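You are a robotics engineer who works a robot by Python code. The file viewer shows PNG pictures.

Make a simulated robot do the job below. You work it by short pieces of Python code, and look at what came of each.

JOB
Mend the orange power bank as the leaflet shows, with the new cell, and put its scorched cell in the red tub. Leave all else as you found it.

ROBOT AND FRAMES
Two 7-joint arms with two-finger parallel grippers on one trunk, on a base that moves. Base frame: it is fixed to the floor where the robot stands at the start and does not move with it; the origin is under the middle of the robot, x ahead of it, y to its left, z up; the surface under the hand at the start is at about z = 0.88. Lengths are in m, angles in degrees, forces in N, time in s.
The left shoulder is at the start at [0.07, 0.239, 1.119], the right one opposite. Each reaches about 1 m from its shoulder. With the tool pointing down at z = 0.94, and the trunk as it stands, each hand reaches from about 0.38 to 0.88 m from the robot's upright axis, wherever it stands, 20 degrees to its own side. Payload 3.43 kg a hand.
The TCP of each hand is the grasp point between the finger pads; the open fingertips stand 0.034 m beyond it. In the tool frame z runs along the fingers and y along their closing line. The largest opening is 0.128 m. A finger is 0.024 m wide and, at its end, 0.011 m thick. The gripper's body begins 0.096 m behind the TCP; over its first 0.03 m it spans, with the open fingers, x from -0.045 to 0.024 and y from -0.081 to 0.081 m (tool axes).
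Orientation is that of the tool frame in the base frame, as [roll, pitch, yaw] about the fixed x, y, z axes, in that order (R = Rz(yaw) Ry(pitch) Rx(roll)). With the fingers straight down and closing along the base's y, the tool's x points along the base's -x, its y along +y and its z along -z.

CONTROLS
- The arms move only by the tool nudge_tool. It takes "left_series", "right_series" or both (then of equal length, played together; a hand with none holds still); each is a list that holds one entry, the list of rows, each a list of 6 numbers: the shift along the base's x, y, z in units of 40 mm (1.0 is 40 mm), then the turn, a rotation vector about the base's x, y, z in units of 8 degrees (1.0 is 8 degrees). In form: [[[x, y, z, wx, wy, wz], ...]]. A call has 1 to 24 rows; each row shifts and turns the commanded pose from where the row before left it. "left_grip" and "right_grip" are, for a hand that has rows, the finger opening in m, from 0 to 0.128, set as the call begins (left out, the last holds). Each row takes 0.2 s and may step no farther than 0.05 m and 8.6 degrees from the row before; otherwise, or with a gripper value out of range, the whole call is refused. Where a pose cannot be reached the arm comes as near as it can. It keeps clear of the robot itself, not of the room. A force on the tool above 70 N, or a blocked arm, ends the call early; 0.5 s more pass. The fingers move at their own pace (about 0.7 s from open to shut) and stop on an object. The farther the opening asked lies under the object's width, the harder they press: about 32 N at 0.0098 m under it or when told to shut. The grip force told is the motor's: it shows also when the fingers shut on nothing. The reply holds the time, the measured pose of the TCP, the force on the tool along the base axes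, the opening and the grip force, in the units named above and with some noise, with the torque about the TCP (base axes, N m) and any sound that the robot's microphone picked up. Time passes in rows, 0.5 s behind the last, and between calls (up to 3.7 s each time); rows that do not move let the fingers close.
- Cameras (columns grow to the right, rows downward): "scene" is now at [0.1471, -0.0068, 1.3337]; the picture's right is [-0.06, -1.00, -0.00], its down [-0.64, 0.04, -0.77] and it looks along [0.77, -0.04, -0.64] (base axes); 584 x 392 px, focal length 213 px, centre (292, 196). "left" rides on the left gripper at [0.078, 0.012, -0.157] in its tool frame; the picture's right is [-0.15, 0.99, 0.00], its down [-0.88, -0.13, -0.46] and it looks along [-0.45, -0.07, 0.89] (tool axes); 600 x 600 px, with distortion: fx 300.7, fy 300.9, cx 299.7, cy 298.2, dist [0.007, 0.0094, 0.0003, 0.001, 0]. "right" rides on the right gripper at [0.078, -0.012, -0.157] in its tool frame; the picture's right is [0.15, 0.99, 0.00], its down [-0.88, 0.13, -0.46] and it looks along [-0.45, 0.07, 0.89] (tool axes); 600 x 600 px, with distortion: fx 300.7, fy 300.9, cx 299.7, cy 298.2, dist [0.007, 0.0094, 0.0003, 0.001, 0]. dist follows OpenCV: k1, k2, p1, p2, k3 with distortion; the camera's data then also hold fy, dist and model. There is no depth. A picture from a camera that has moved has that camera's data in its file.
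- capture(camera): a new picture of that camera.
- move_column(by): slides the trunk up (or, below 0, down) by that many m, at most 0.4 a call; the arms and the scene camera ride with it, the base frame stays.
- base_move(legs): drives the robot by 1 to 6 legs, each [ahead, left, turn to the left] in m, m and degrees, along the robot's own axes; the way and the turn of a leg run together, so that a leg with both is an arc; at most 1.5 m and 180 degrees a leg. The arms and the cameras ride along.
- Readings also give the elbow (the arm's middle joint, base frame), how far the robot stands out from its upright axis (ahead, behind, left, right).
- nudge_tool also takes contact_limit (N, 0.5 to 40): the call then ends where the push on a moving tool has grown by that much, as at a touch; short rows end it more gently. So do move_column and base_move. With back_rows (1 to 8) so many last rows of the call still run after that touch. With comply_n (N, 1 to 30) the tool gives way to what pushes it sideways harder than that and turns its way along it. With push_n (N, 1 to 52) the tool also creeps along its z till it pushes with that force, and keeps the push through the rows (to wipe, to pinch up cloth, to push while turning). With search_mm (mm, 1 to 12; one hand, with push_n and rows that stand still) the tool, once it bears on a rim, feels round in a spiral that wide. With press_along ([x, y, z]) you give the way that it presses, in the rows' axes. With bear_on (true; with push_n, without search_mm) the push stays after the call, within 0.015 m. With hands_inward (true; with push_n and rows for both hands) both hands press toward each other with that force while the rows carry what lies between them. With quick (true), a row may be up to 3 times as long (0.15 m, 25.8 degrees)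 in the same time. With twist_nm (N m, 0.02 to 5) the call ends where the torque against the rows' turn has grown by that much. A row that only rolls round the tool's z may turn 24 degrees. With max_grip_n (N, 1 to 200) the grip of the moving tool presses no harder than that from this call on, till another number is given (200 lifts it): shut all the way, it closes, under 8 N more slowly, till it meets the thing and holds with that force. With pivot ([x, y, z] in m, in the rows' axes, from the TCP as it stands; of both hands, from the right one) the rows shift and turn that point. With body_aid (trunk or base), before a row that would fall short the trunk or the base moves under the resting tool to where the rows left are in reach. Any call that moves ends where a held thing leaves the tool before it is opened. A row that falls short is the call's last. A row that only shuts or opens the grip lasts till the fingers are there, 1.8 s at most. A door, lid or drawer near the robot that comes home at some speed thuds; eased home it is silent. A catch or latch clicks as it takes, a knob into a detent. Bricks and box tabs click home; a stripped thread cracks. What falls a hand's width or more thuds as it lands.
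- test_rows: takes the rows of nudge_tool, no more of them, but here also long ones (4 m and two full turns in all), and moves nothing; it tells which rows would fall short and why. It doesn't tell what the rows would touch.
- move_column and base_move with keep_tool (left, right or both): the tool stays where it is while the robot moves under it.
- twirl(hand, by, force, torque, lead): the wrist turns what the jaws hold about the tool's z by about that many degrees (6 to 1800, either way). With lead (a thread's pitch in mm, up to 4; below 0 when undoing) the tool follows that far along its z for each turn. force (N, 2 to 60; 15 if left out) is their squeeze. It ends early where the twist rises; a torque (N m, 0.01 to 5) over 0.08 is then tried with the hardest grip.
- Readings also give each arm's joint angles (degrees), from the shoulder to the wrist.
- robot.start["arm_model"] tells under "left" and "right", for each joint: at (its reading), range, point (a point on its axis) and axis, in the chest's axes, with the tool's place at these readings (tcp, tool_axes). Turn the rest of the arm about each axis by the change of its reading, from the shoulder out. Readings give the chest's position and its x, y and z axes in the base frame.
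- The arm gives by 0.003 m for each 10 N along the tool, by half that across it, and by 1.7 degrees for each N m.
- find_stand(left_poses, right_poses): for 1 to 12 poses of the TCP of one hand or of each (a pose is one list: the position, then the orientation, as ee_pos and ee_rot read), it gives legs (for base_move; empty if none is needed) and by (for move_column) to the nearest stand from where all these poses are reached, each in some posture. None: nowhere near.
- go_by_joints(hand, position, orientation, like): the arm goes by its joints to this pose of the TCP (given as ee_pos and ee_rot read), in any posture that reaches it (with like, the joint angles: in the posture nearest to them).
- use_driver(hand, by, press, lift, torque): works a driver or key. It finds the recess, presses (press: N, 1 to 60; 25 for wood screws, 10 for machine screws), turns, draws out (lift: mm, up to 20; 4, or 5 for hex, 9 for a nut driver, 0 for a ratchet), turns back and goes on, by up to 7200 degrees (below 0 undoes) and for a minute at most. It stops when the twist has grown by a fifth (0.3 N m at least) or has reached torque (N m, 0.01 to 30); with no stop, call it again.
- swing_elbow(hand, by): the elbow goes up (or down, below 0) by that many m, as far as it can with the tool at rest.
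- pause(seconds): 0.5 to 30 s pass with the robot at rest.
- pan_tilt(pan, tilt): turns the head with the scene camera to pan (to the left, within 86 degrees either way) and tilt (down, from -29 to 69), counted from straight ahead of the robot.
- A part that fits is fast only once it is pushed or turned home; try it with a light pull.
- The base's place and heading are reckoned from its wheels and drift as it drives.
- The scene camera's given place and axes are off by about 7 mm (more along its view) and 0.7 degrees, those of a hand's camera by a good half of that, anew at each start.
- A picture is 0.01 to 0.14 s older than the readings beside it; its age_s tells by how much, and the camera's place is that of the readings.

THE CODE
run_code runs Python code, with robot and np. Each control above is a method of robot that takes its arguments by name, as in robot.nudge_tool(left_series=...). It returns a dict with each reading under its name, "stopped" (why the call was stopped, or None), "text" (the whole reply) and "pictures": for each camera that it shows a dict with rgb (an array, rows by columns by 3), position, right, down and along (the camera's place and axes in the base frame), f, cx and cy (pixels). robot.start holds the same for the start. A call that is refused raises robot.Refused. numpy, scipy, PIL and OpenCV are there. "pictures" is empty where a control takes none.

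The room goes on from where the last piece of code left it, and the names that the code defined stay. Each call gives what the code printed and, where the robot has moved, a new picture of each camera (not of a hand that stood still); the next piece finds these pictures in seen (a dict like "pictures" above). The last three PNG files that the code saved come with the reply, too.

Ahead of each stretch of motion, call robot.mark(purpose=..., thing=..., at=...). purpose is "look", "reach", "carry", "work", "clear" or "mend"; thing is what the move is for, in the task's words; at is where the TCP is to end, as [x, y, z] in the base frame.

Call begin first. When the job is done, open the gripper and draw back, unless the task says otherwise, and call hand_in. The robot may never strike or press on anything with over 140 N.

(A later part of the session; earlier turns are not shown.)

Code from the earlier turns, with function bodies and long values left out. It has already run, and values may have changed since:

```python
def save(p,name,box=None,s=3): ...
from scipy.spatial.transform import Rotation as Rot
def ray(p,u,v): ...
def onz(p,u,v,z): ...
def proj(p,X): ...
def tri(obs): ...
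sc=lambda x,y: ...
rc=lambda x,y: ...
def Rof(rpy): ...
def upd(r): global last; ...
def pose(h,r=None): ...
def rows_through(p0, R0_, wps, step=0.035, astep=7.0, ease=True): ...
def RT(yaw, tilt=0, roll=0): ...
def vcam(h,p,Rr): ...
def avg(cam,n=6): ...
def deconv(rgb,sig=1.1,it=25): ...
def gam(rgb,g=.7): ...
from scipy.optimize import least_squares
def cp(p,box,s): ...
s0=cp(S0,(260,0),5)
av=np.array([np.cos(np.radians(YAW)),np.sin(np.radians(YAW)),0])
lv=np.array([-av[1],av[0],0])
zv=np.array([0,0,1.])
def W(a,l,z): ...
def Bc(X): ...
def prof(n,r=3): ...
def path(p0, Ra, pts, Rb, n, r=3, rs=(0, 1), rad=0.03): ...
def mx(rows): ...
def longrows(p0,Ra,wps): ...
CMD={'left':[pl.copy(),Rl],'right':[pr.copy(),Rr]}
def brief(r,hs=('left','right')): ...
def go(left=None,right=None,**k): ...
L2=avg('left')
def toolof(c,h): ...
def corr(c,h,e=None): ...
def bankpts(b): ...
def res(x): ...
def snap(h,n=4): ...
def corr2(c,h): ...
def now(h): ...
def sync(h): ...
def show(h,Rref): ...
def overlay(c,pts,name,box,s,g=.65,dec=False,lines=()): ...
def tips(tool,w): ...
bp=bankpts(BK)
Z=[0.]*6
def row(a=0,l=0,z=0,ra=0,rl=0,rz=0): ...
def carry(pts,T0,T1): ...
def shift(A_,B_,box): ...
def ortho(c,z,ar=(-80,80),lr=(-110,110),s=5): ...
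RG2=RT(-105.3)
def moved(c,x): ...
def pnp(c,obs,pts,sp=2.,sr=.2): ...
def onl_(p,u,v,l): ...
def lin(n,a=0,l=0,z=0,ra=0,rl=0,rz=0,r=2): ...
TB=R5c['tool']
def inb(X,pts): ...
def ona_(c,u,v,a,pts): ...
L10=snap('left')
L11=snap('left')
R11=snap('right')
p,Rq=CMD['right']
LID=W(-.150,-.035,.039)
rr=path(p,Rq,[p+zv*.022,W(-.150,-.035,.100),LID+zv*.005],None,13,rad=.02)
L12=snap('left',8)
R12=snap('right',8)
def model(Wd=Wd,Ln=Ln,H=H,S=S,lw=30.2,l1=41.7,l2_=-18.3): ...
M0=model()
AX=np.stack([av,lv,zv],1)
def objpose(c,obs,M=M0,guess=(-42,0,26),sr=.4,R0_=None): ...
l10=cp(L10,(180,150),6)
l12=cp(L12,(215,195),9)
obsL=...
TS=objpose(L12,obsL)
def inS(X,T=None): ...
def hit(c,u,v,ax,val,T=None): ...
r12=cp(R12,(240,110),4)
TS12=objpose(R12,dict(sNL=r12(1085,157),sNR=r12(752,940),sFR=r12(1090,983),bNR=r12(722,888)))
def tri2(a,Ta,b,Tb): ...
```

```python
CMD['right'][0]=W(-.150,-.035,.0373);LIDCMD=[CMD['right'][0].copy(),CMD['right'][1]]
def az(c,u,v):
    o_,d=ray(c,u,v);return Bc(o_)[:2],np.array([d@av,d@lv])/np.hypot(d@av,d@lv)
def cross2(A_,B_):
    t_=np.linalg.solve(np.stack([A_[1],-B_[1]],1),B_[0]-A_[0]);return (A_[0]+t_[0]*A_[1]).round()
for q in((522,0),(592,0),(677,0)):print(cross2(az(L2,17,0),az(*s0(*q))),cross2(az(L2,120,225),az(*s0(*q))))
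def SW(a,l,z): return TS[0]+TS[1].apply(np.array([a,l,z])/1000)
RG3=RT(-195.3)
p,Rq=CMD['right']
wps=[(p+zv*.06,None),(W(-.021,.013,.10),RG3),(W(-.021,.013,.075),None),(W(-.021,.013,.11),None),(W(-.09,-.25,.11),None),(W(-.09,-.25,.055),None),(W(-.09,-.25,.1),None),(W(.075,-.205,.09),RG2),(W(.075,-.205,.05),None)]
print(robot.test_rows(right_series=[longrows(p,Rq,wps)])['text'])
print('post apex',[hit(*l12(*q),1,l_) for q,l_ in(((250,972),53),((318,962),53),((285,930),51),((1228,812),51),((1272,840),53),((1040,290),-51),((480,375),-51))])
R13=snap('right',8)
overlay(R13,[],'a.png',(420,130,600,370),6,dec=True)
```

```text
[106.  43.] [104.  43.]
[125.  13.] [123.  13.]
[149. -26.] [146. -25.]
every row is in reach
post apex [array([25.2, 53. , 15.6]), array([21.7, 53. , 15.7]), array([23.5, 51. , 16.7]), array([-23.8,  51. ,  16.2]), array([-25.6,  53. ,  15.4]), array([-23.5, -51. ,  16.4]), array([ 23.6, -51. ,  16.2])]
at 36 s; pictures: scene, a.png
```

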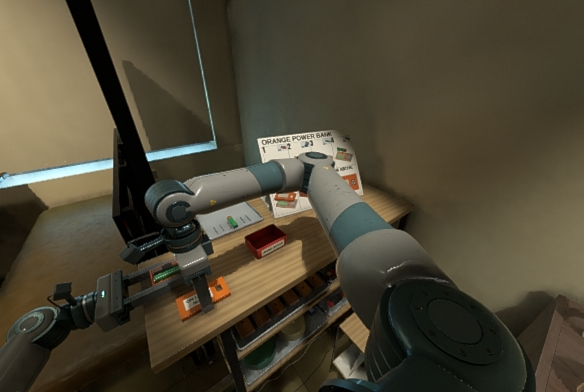

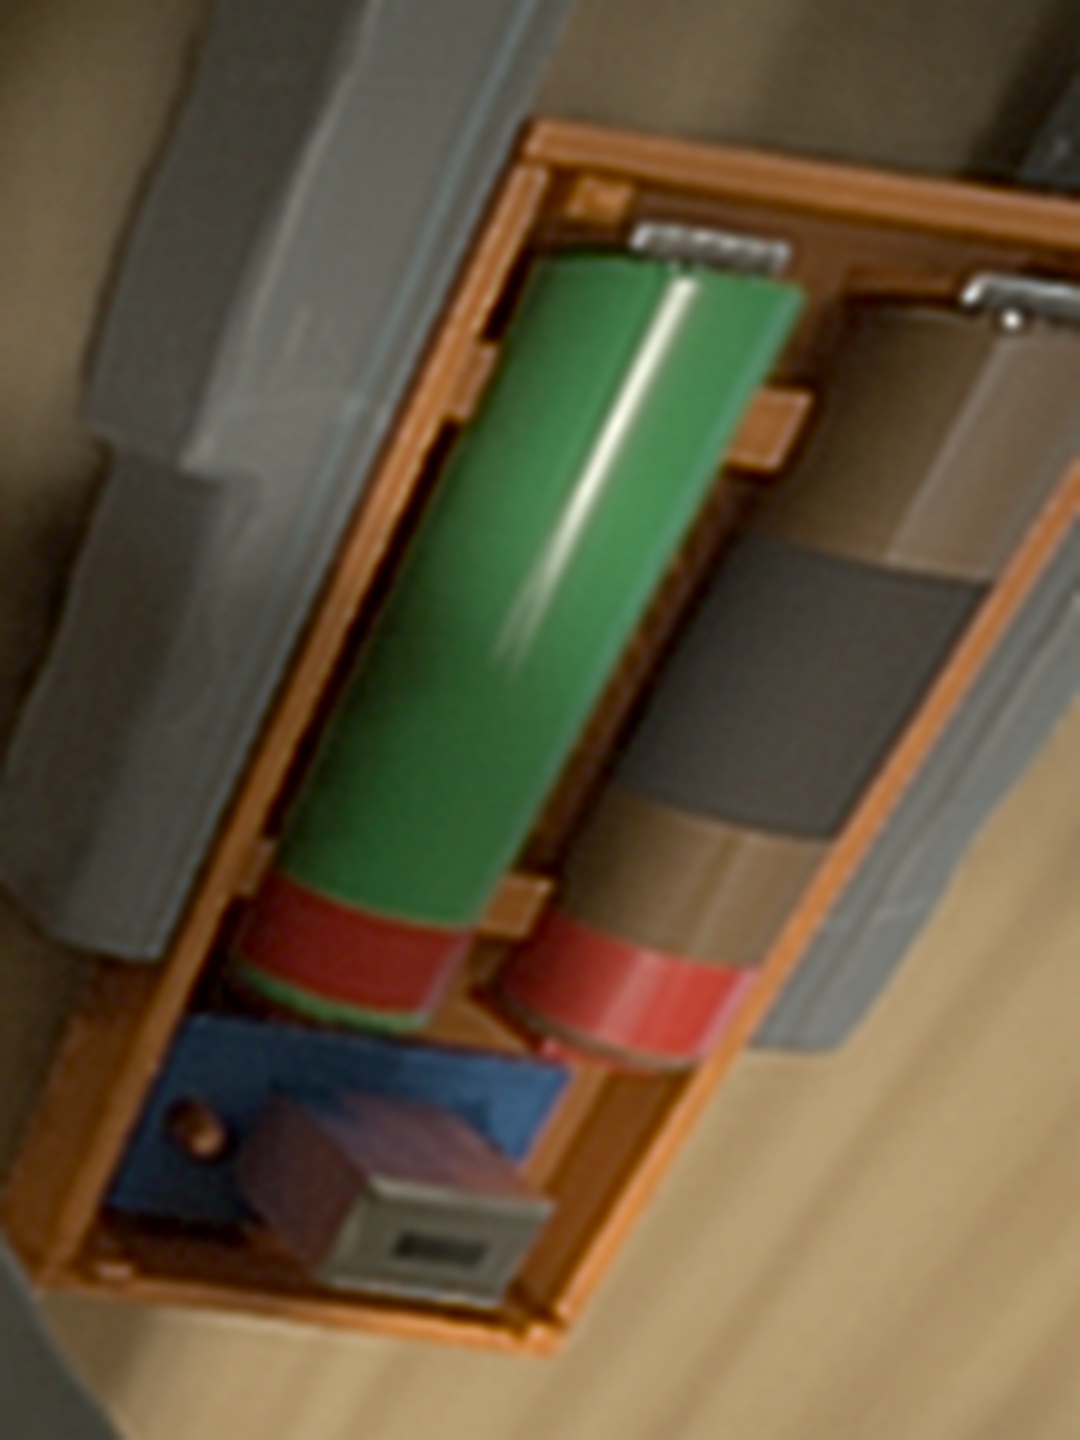

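```python
SO=np.array([-42.1,-2.3,25.8])
RC=RT(-195.5,-7)
def cellpose(a,l,z): return W(*((SO+[a,l,z])/1000))-RC.apply([-.012,0,.034])
hov=cellpose(9.7,15.4,27.5);print(Bc(hov))
p,Rq=CMD['right']
robot.mark(purpose="clear", thing="orange power bank's lid", at=(p+zv*.03).round(4).tolist())
r=go(right=[Z],right_grip=0.070)
R14=snap('right')
robot.mark(purpose="reach", thing="scorched cell", at=cellpose(9.7,15.4,15).round(4).tolist())
rr=path(p,Rq,[p+zv*.068,hov+zv*.016,hov],RC,20,r=2,rs=(.13,.93),rad=.03);print(mx(rr))
r=go(right=rr)
show('right',RC)
L15=snap('left');R15=snap('right',8)
overlay(L15,tips(R15['tool'],.07),'a.png',(205,175,395,345),8)
overlay(R15,tips(R15['tool'],.07),'b.png',(220,200,470,380),6,dec=True)
overlay(R14,list(carry(bp,TB,R14['tool']).values()),'c.png',(200,140,430,390),3,dec=True)
```

```text
[-24.6  13.   88.5]
left meas [-42.5  13.7  27.3] cmd [-40.6  12.   27. ] roterr [0.39 0.09 0.1 ] F [0.6, 0.2, -1.7] T [0.0, -0.01, 0.0] w 0.0576 g 32.6 j [50.2, 8.1, -52.2, 73.7, 125.6, -59.6, 103.7]
right meas [-151.9  -35.5   37.9] cmd [-150.   -35.    37.3] roterr [-0.02  0.32  0.2 ] F [0.8, 0.5, 0.0] T [0.0, -0.01, 0.02] w 0.0702 g 0.0 j [90.0, 46.1, -83.9, 126.4, -86.4, 94.9, 5.6]
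stopped: None | clock: 36.4 | left_mean force: [-0.03, 0.08, -0.89] | right_mean force: [0.1, -0.2, -0.05] | right joints allow a turn about the tool's z of: [160.0, -170.0] | chest position: [0.0051, -0.0012, 1.1192]
(np.float64(0.0112), np.float64(6.28))
left meas [-42.3  13.8  27.2] cmd [-40.6  12.   27. ] roterr [ 0.39 -0.01 -0.  ] F [-0.3, 0.4, -1.0] T [-0.03, 0.0, 0.02] w 0.0576 g 32.1 j [50.2, 8.1, -52.2, 73.7, 125.6, -59.5, 103.7]
right meas [-25.5  13.3  88.6] cmd [-24.6  13.   88.5] roterr [ 0.29 -0.08  0.04] F [0.8, -0.1, 0.2] T [-0.04, 0.01, 0.01] w 0.0702 g 0.2 j [97.0, 37.9, -86.7, 105.1, -90.0, 94.7, 82.6]
stopped: None | clock: 40.9 | right joints allow a turn about the tool's z of: [90.0, -250.0] | chest position: [0.0048, -0.0013, 1.12]
right now [-25.9  11.5  88.2] rot(a,l,z) [ 0.25 -0.1  -0.03]
at 41 s; pictures: scene, right, a.png, b.png, c.png
```

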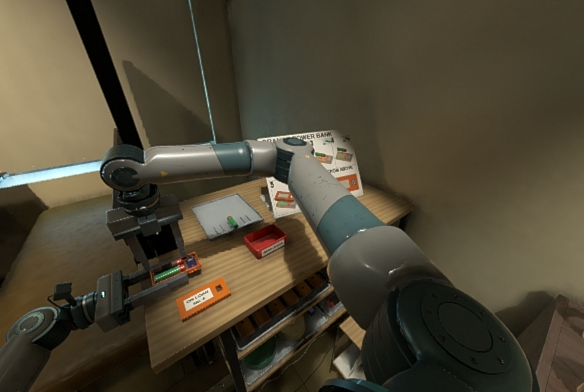

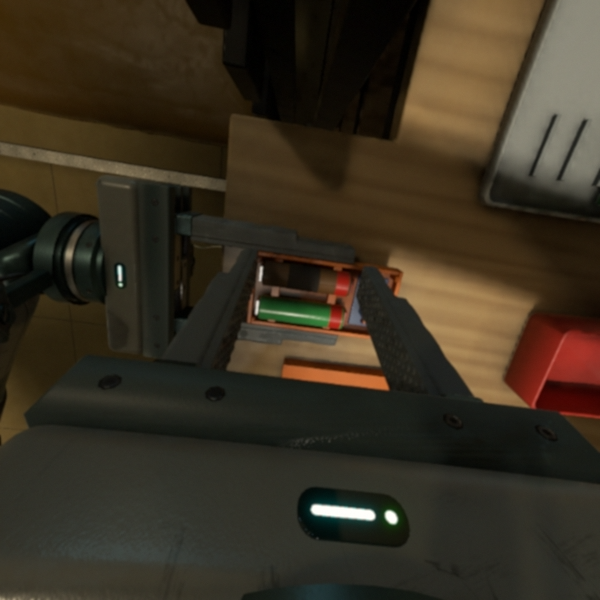

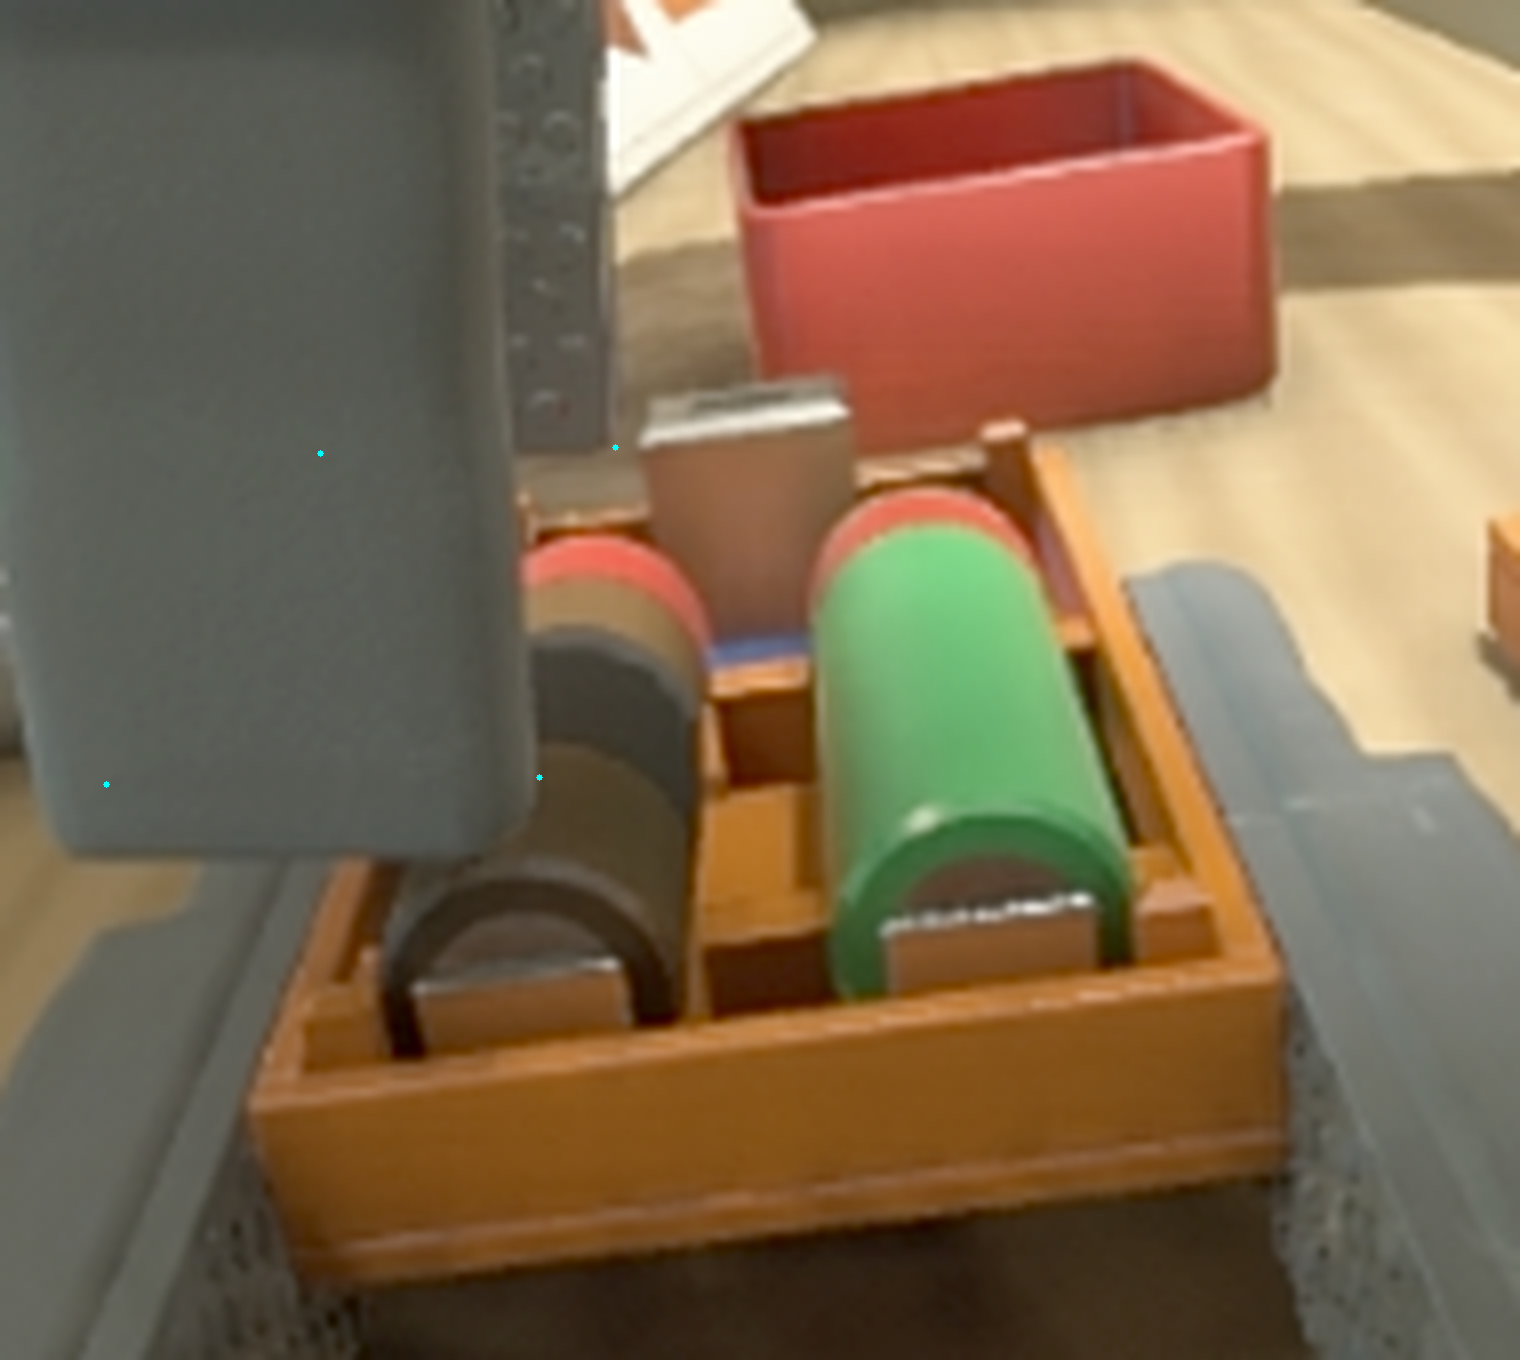

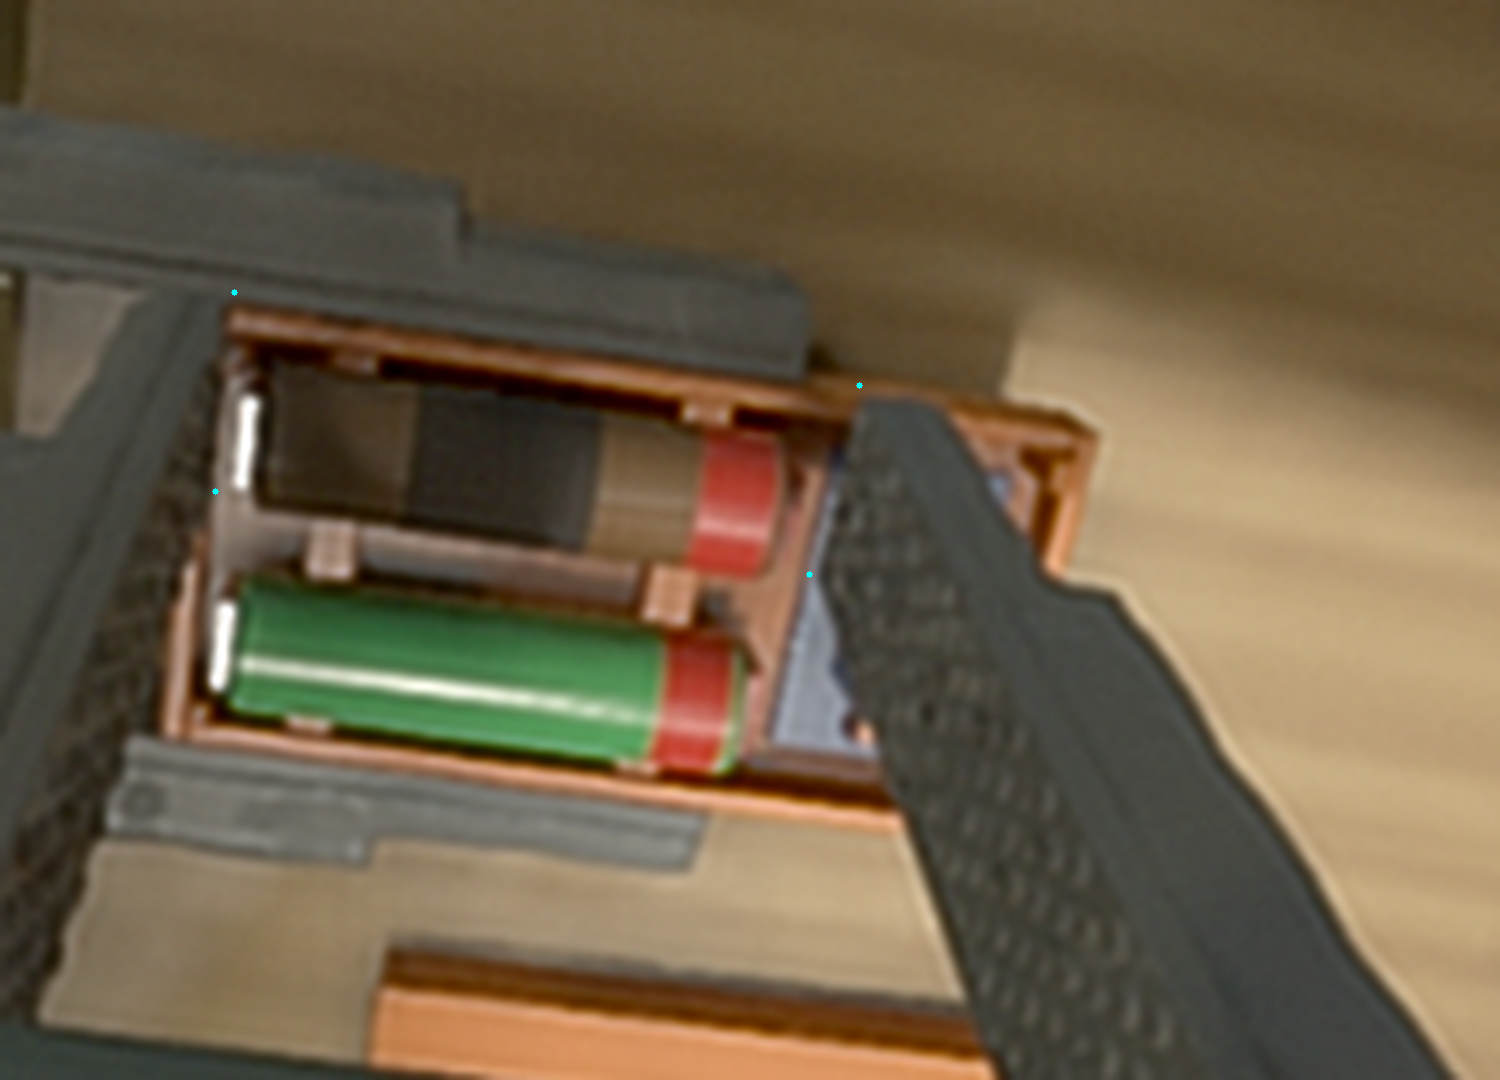

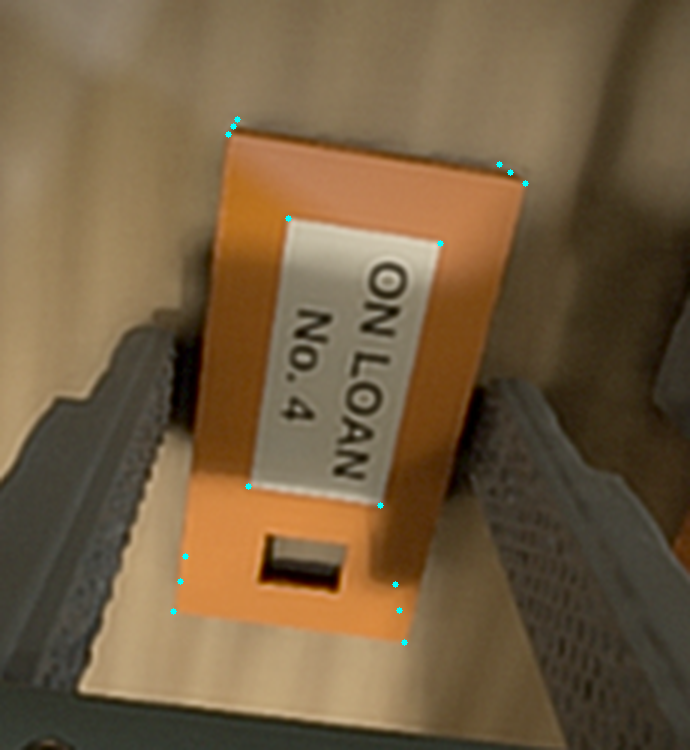

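```python
def relT(T,tool): return (tool[1].inv().apply(T[0]-tool[0]),tool[1].inv()*T[1])
def absT(T,tool): return (tool[0]+tool[1].apply(T[0]),tool[1]*T[1])
SinL=relT(TS,L12['tool'])
M1=dict(M0);M1.update(pF1=np.array([19.4,49,14.8]),pF0=np.array([7.4,49,14.8]),pN0=np.array([-7.4,49,14.8]),pN1=np.array([-19.4,49,14.8]))
r15=cp(R15,(220,200),6);l15=cp(L15,(205,175),8)
T15=objpose(R15,dict(sNL=r15(160,737),sFR=r15(1100,435),bFR=r15(1062,410),pF1=r15(251,395),pF0=r15(241,490),pN0=r15(228,600),pN1=r15(218,690)),M=M1)
TL15=absT(SinL,L15['tool'])
print('tips by right cam',[inS(x,T15) for x in tips(R15['tool'],.0702)])
print('far finger inner corner',tri2(l15(610,448),TL15,r15(820,580),T15),hit(*l15(610,448),1,-20.8,TL15))
print('cell ends',[hit(*r15(*q),2,20.8,T15) for q in((262,450),(782,515),(232,660),(742,718))])
print('nub/plate',[hit(*r15(*q),2,14.8,T15) for q in((800,490),(757,690))])
print('ribs',[hit(*r15(*q),2,13,T15) for q in((313,530),(358,533),(305,575),(350,578),(652,566),(698,570),(642,618),(688,624))])
overlay(R15,[],'a.png',(320,260,385,340),16,g=.5,dec=True)
```

```text
obj [-44.91  -3.89  24.26   0.26   0.05  -0.47] rms 0.34
tips by right cam [array([ 34.9, -19.3,  31.7]), array([35. , 50.9, 31.7]), array([ 11.1, -19.3,  28.7]), array([11.2, 50.9, 28.7])]
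far finger inner corner (array([ 10. , -21.3,  26.5]), 0.09) [ 10.  -20.8  26.6]
cell ends [array([14.5, 46.4, 20.8]), array([ 15.5, -16.5,  20.8]), array([-12.7,  47.2,  20.8]), array([-11.5, -17.1,  20.8])]
nub/plate [array([ 17.3, -19.5,  14.8]), array([ -9.8, -19.7,  14.8])]
ribs [array([ 2.9, 39.5, 13. ]), array([ 3.3, 33.9, 13. ]), array([-3.2, 39.8, 13. ]), array([-2.8, 34.1, 13. ]), array([ 4.3, -3.5, 13. ]), array([ 4.6, -9.3, 13. ]), array([-2.8, -3.5, 13. ]), array([-2.8, -9.5, 13. ])]
at 41 s; pictures: a.png
```

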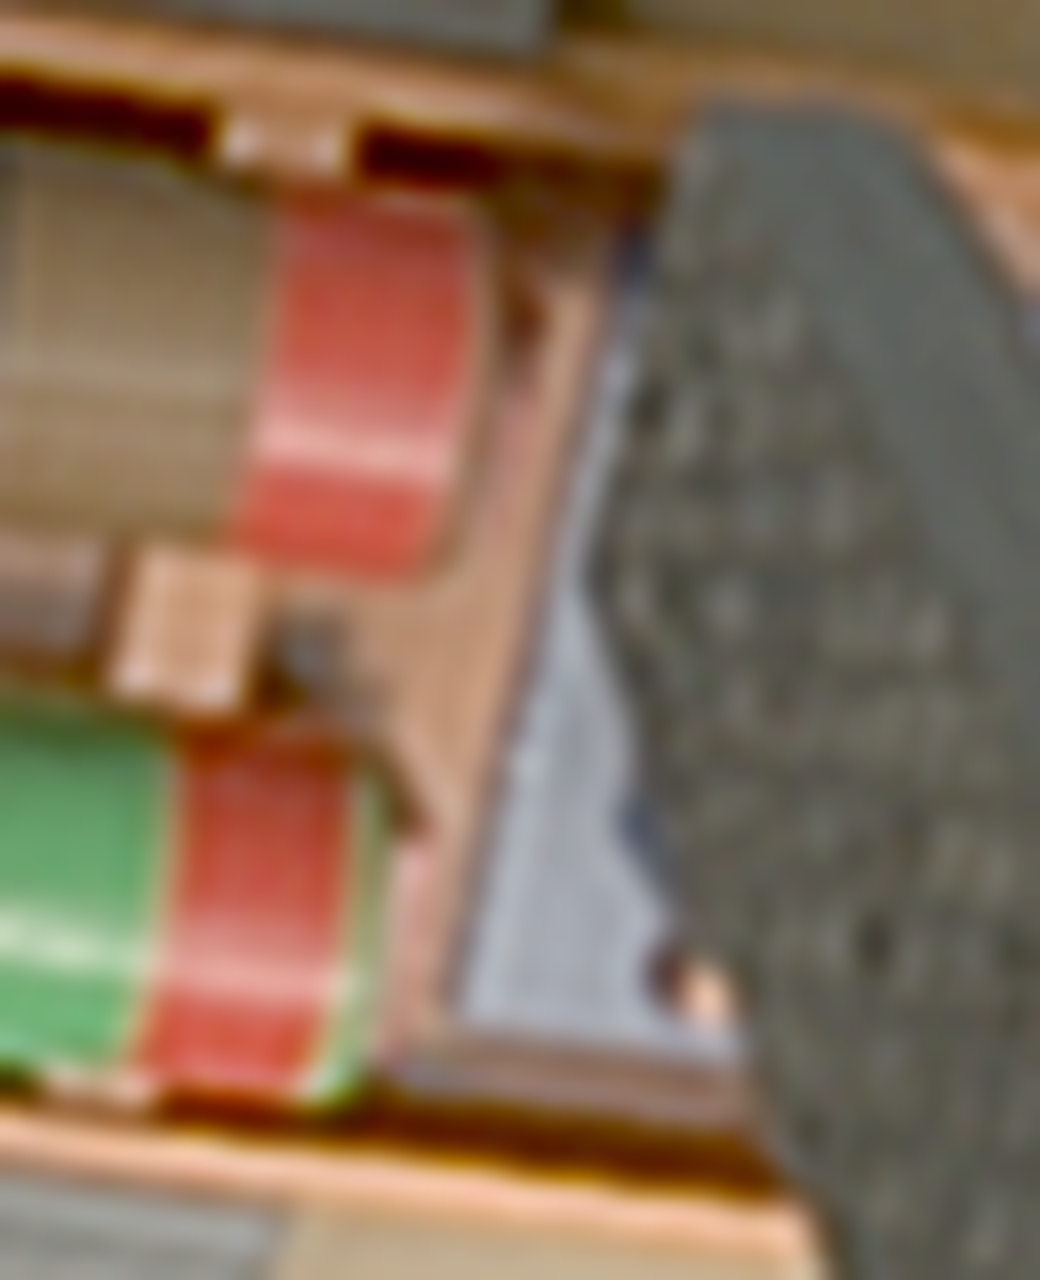

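```python
z0=CMD['right'][0].copy()
r=go(right=[row(l=-.3,z=-4),row(z=-4),row(z=-2.2),row(z=-1.3),row(z=-1),Z,Z],contact_limit=2.5)
show('right',RC)
L16=snap('left');R16=snap('right')
overlay(L16,[],'a.png',(205,175,395,345),8)
overlay(R16,[],'b.png',(220,200,470,380),6,dec=True)
```

```text
left meas [-42.7  13.4  24.8] cmd [-40.6  12.   27. ] roterr [0.38 0.09 0.1 ] F [-0.2, 0.3, -2.5] T [0.03, -0.02, 0.02] w 0.0576 g 31.4 j [50.2, 8.0, -52.2, 73.4, 125.6, -59.6, 103.5]
right meas [-25.4  11.7  76.8] cmd [-24.6  12.7  76. ] roterr [ 0.19 -0.05  0.02] F [-0.2, 0.5, 0.8] T [-0.03, 0.02, -0.03] w 0.0702 g 0.7 j [95.9, 38.0, -87.1, 105.3, -91.0, 93.9, 82.6]
stopped: stopped in row 7 (right hand): the force on the tool changed by as much as was asked; the commanded pose now lies on the row's line, as far along as the tool got | clock: 42.8 | left_mean force: [-0.35, -0.4, -4.21] | right_mean force: [-0.62, 0.61, 2.28] | right joints allow a turn about the tool's z of: [90.0, -250.0] | chest position: [0.0048, -0.0013, 1.12] | stopped in row 7 (right hand): the force on the tool changed by as much as was asked; the commanded pose now lies on the row's line, as far along as the tool got
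right now [-25.5  11.5  77.8] rot(a,l,z) [ 0.21  0.01 -0.06]
at 43 s; pictures: scene, right, a.png, b.png
```

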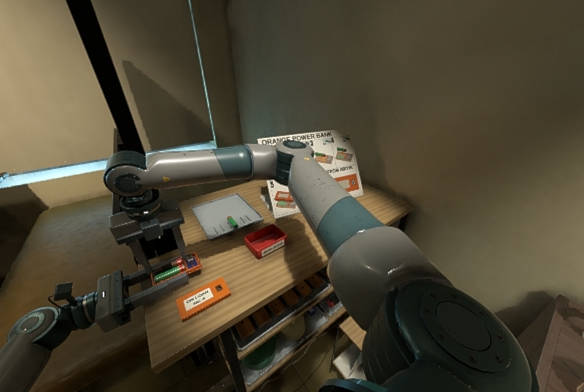

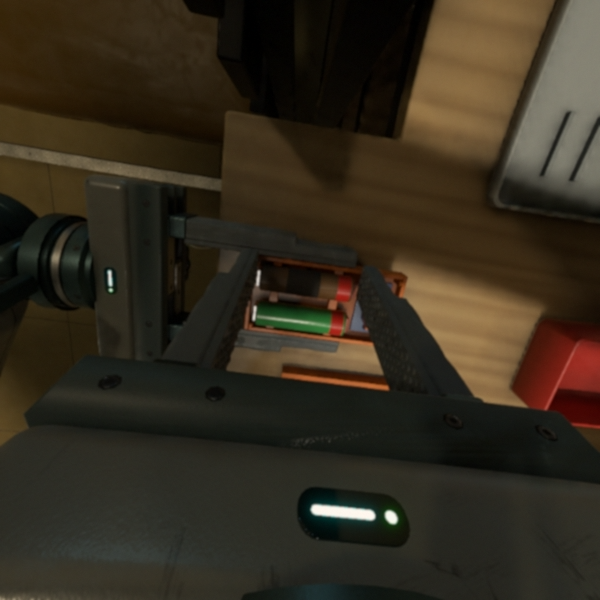

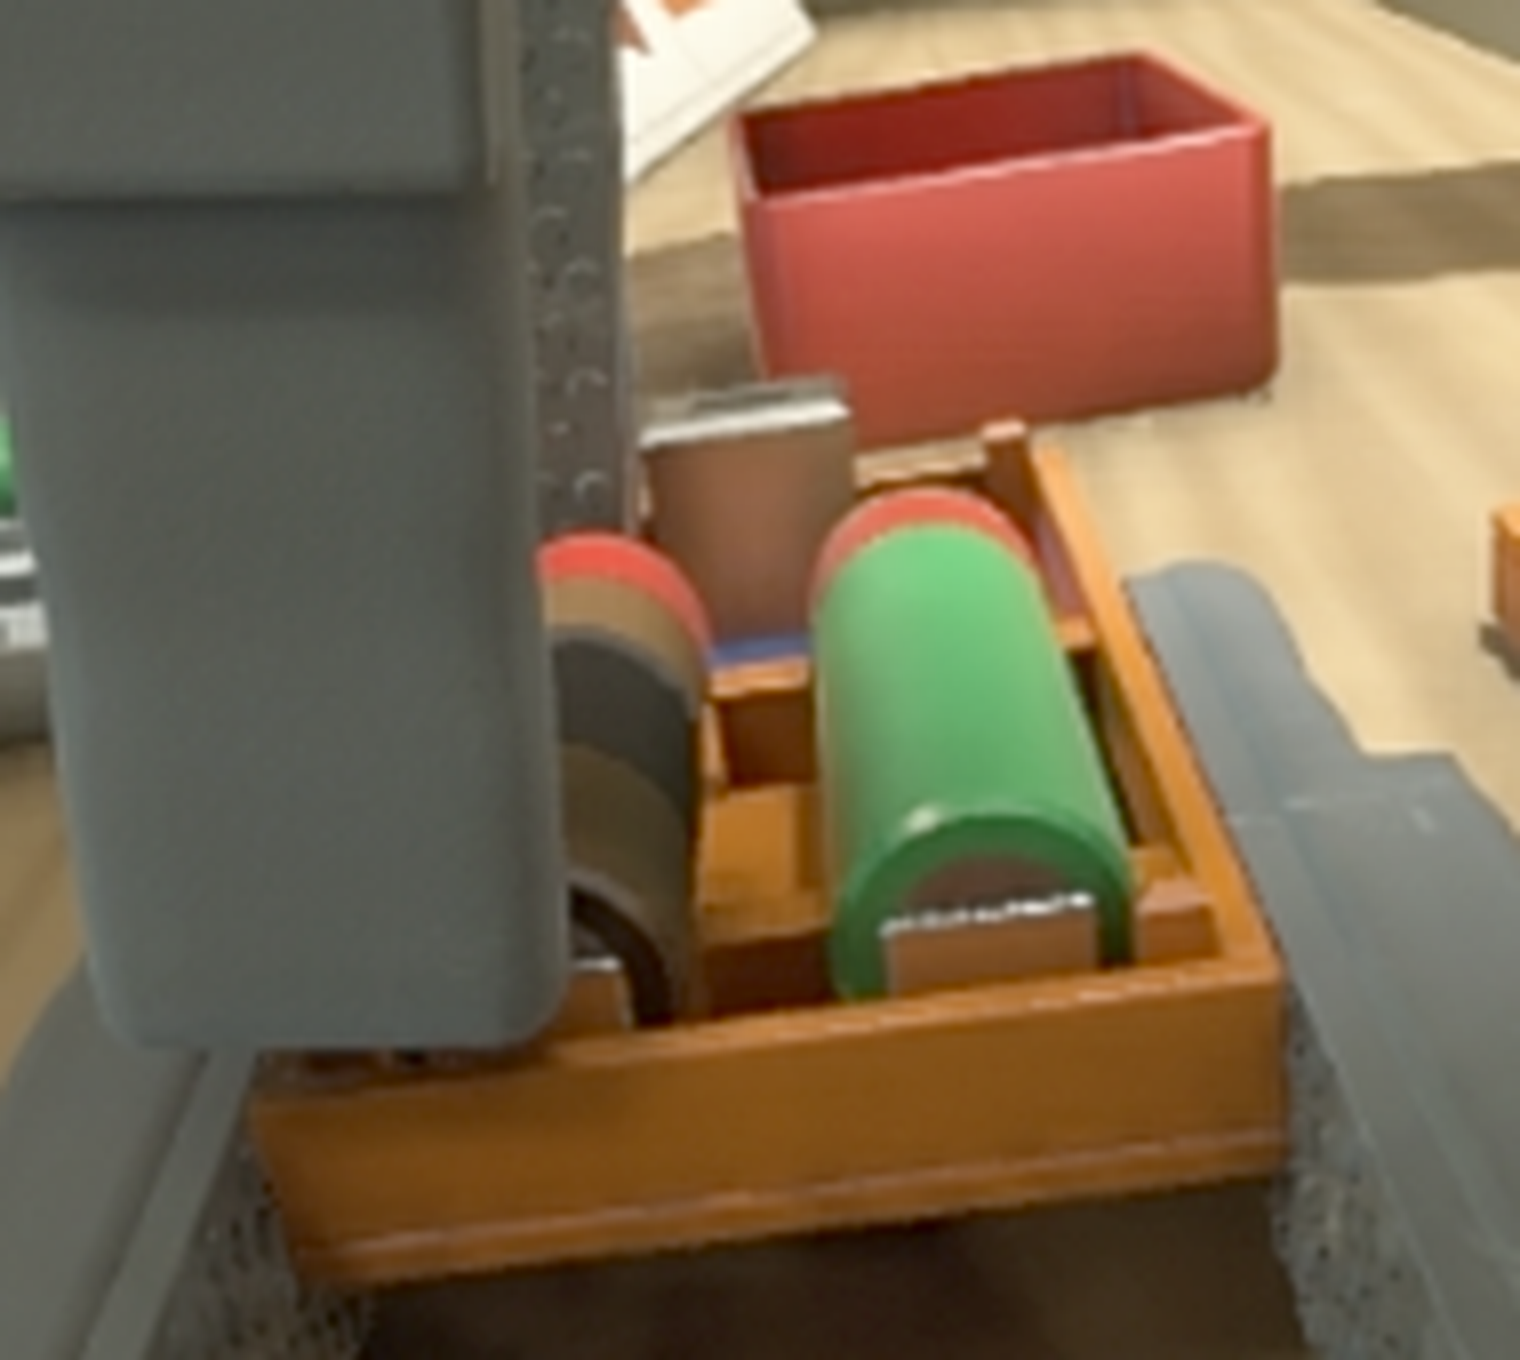

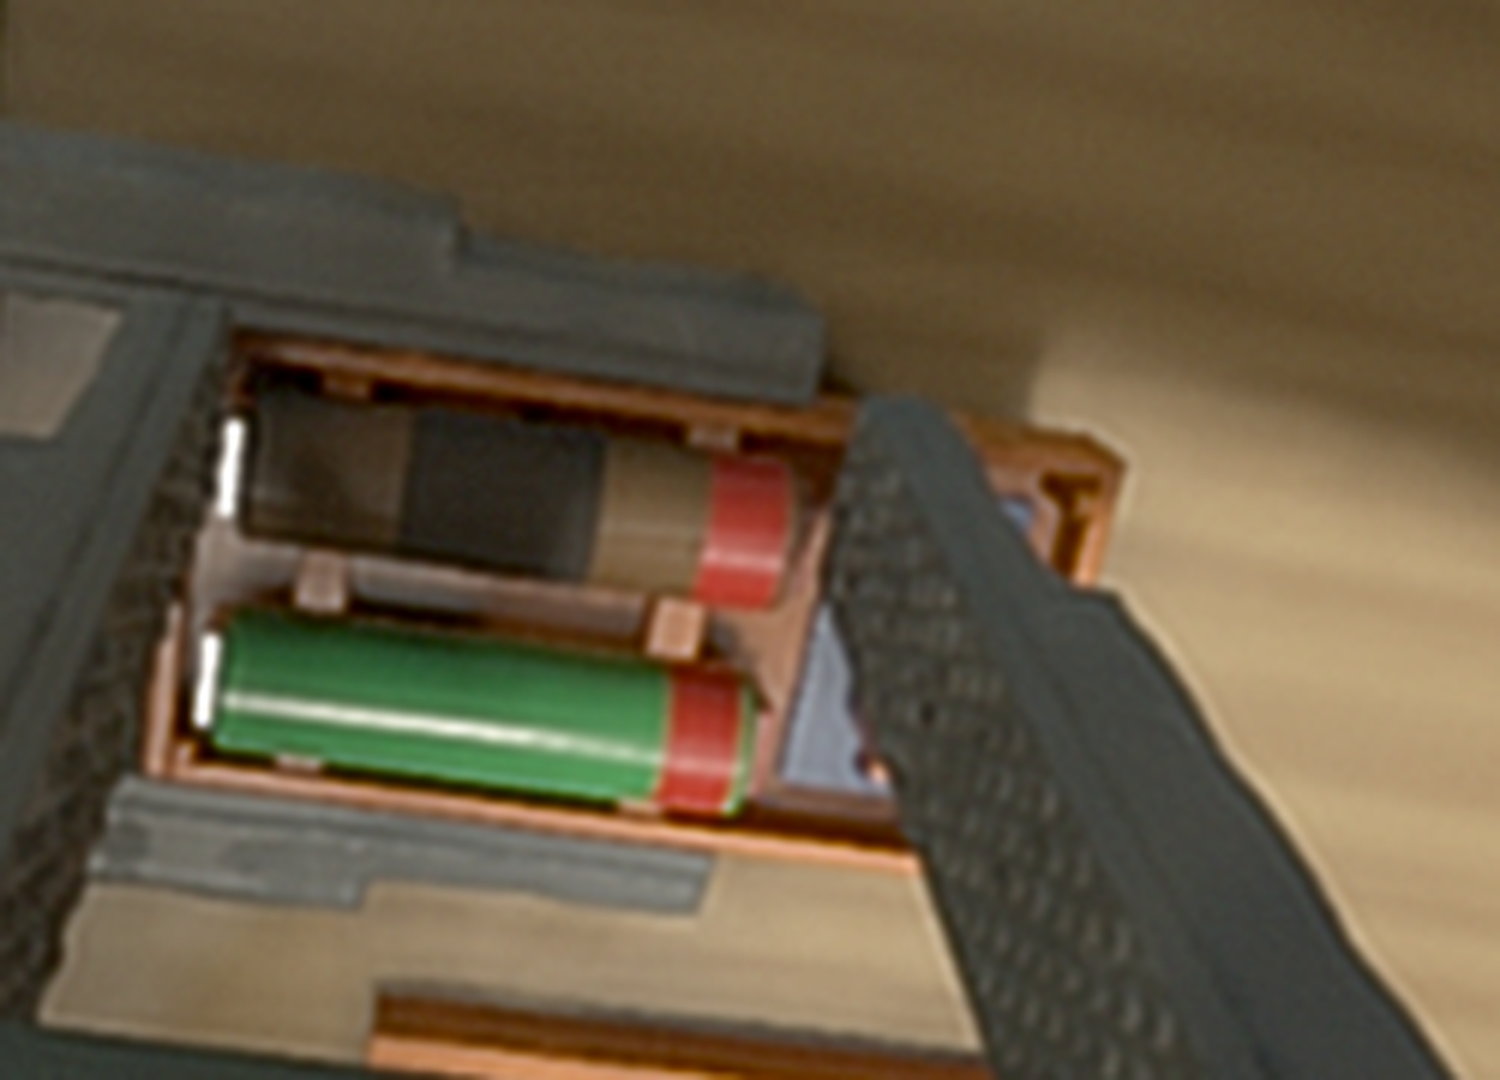

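```python
l16=cp(L16,(205,175),8);TL16=absT(SinL,L16['tool'])
print(hit(*l15(300,857),1,61,TL15),hit(*l16(330,1047),1,61,TL16))
CMD['right'][0]=W(-.0246,.0127,.0775)
r=go(right=[Z,Z,Z,Z],right_grip=0.054)
L17=snap('left');R17=snap('right',8)
overlay(L17,[],'a.png',(205,175,395,345),8)
overlay(R17,[],'b.png',(220,200,470,380),6,dec=True)
```

```text
[20.7 61.  29. ] [21.7 61.  18.1]
left meas [-43.5  14.6  25.2] cmd [-40.6  12.   27. ] roterr [0.43 0.19 0.2 ] F [0.2, -0.8, -1.9] T [0.03, 0.04, 0.03] w 0.0576 g 31.5 j [50.1, 8.1, -52.3, 73.7, 125.5, -59.5, 103.7]
right meas [-25.7  11.6  77.3] cmd [-24.6  12.7  77.5] roterr [0.22 0.04 0.02] F [-1.3, 0.2, 1.1] T [0.0, 0.02, -0.02] w 0.0641 g 31.8 j [95.9, 38.0, -87.1, 105.3, -90.8, 94.0, 82.6]
stopped: None | clock: 43.9 | left_mean force: [0.05, -0.24, -1.6] | right_mean force: [-0.16, 0.26, 0.21] | right joints allow a turn about the tool's z of: [90.0, -250.0] | chest position: [0.0047, -0.0013, 1.12]
at 44 s; pictures: scene, right, left, a.png, b.png
```

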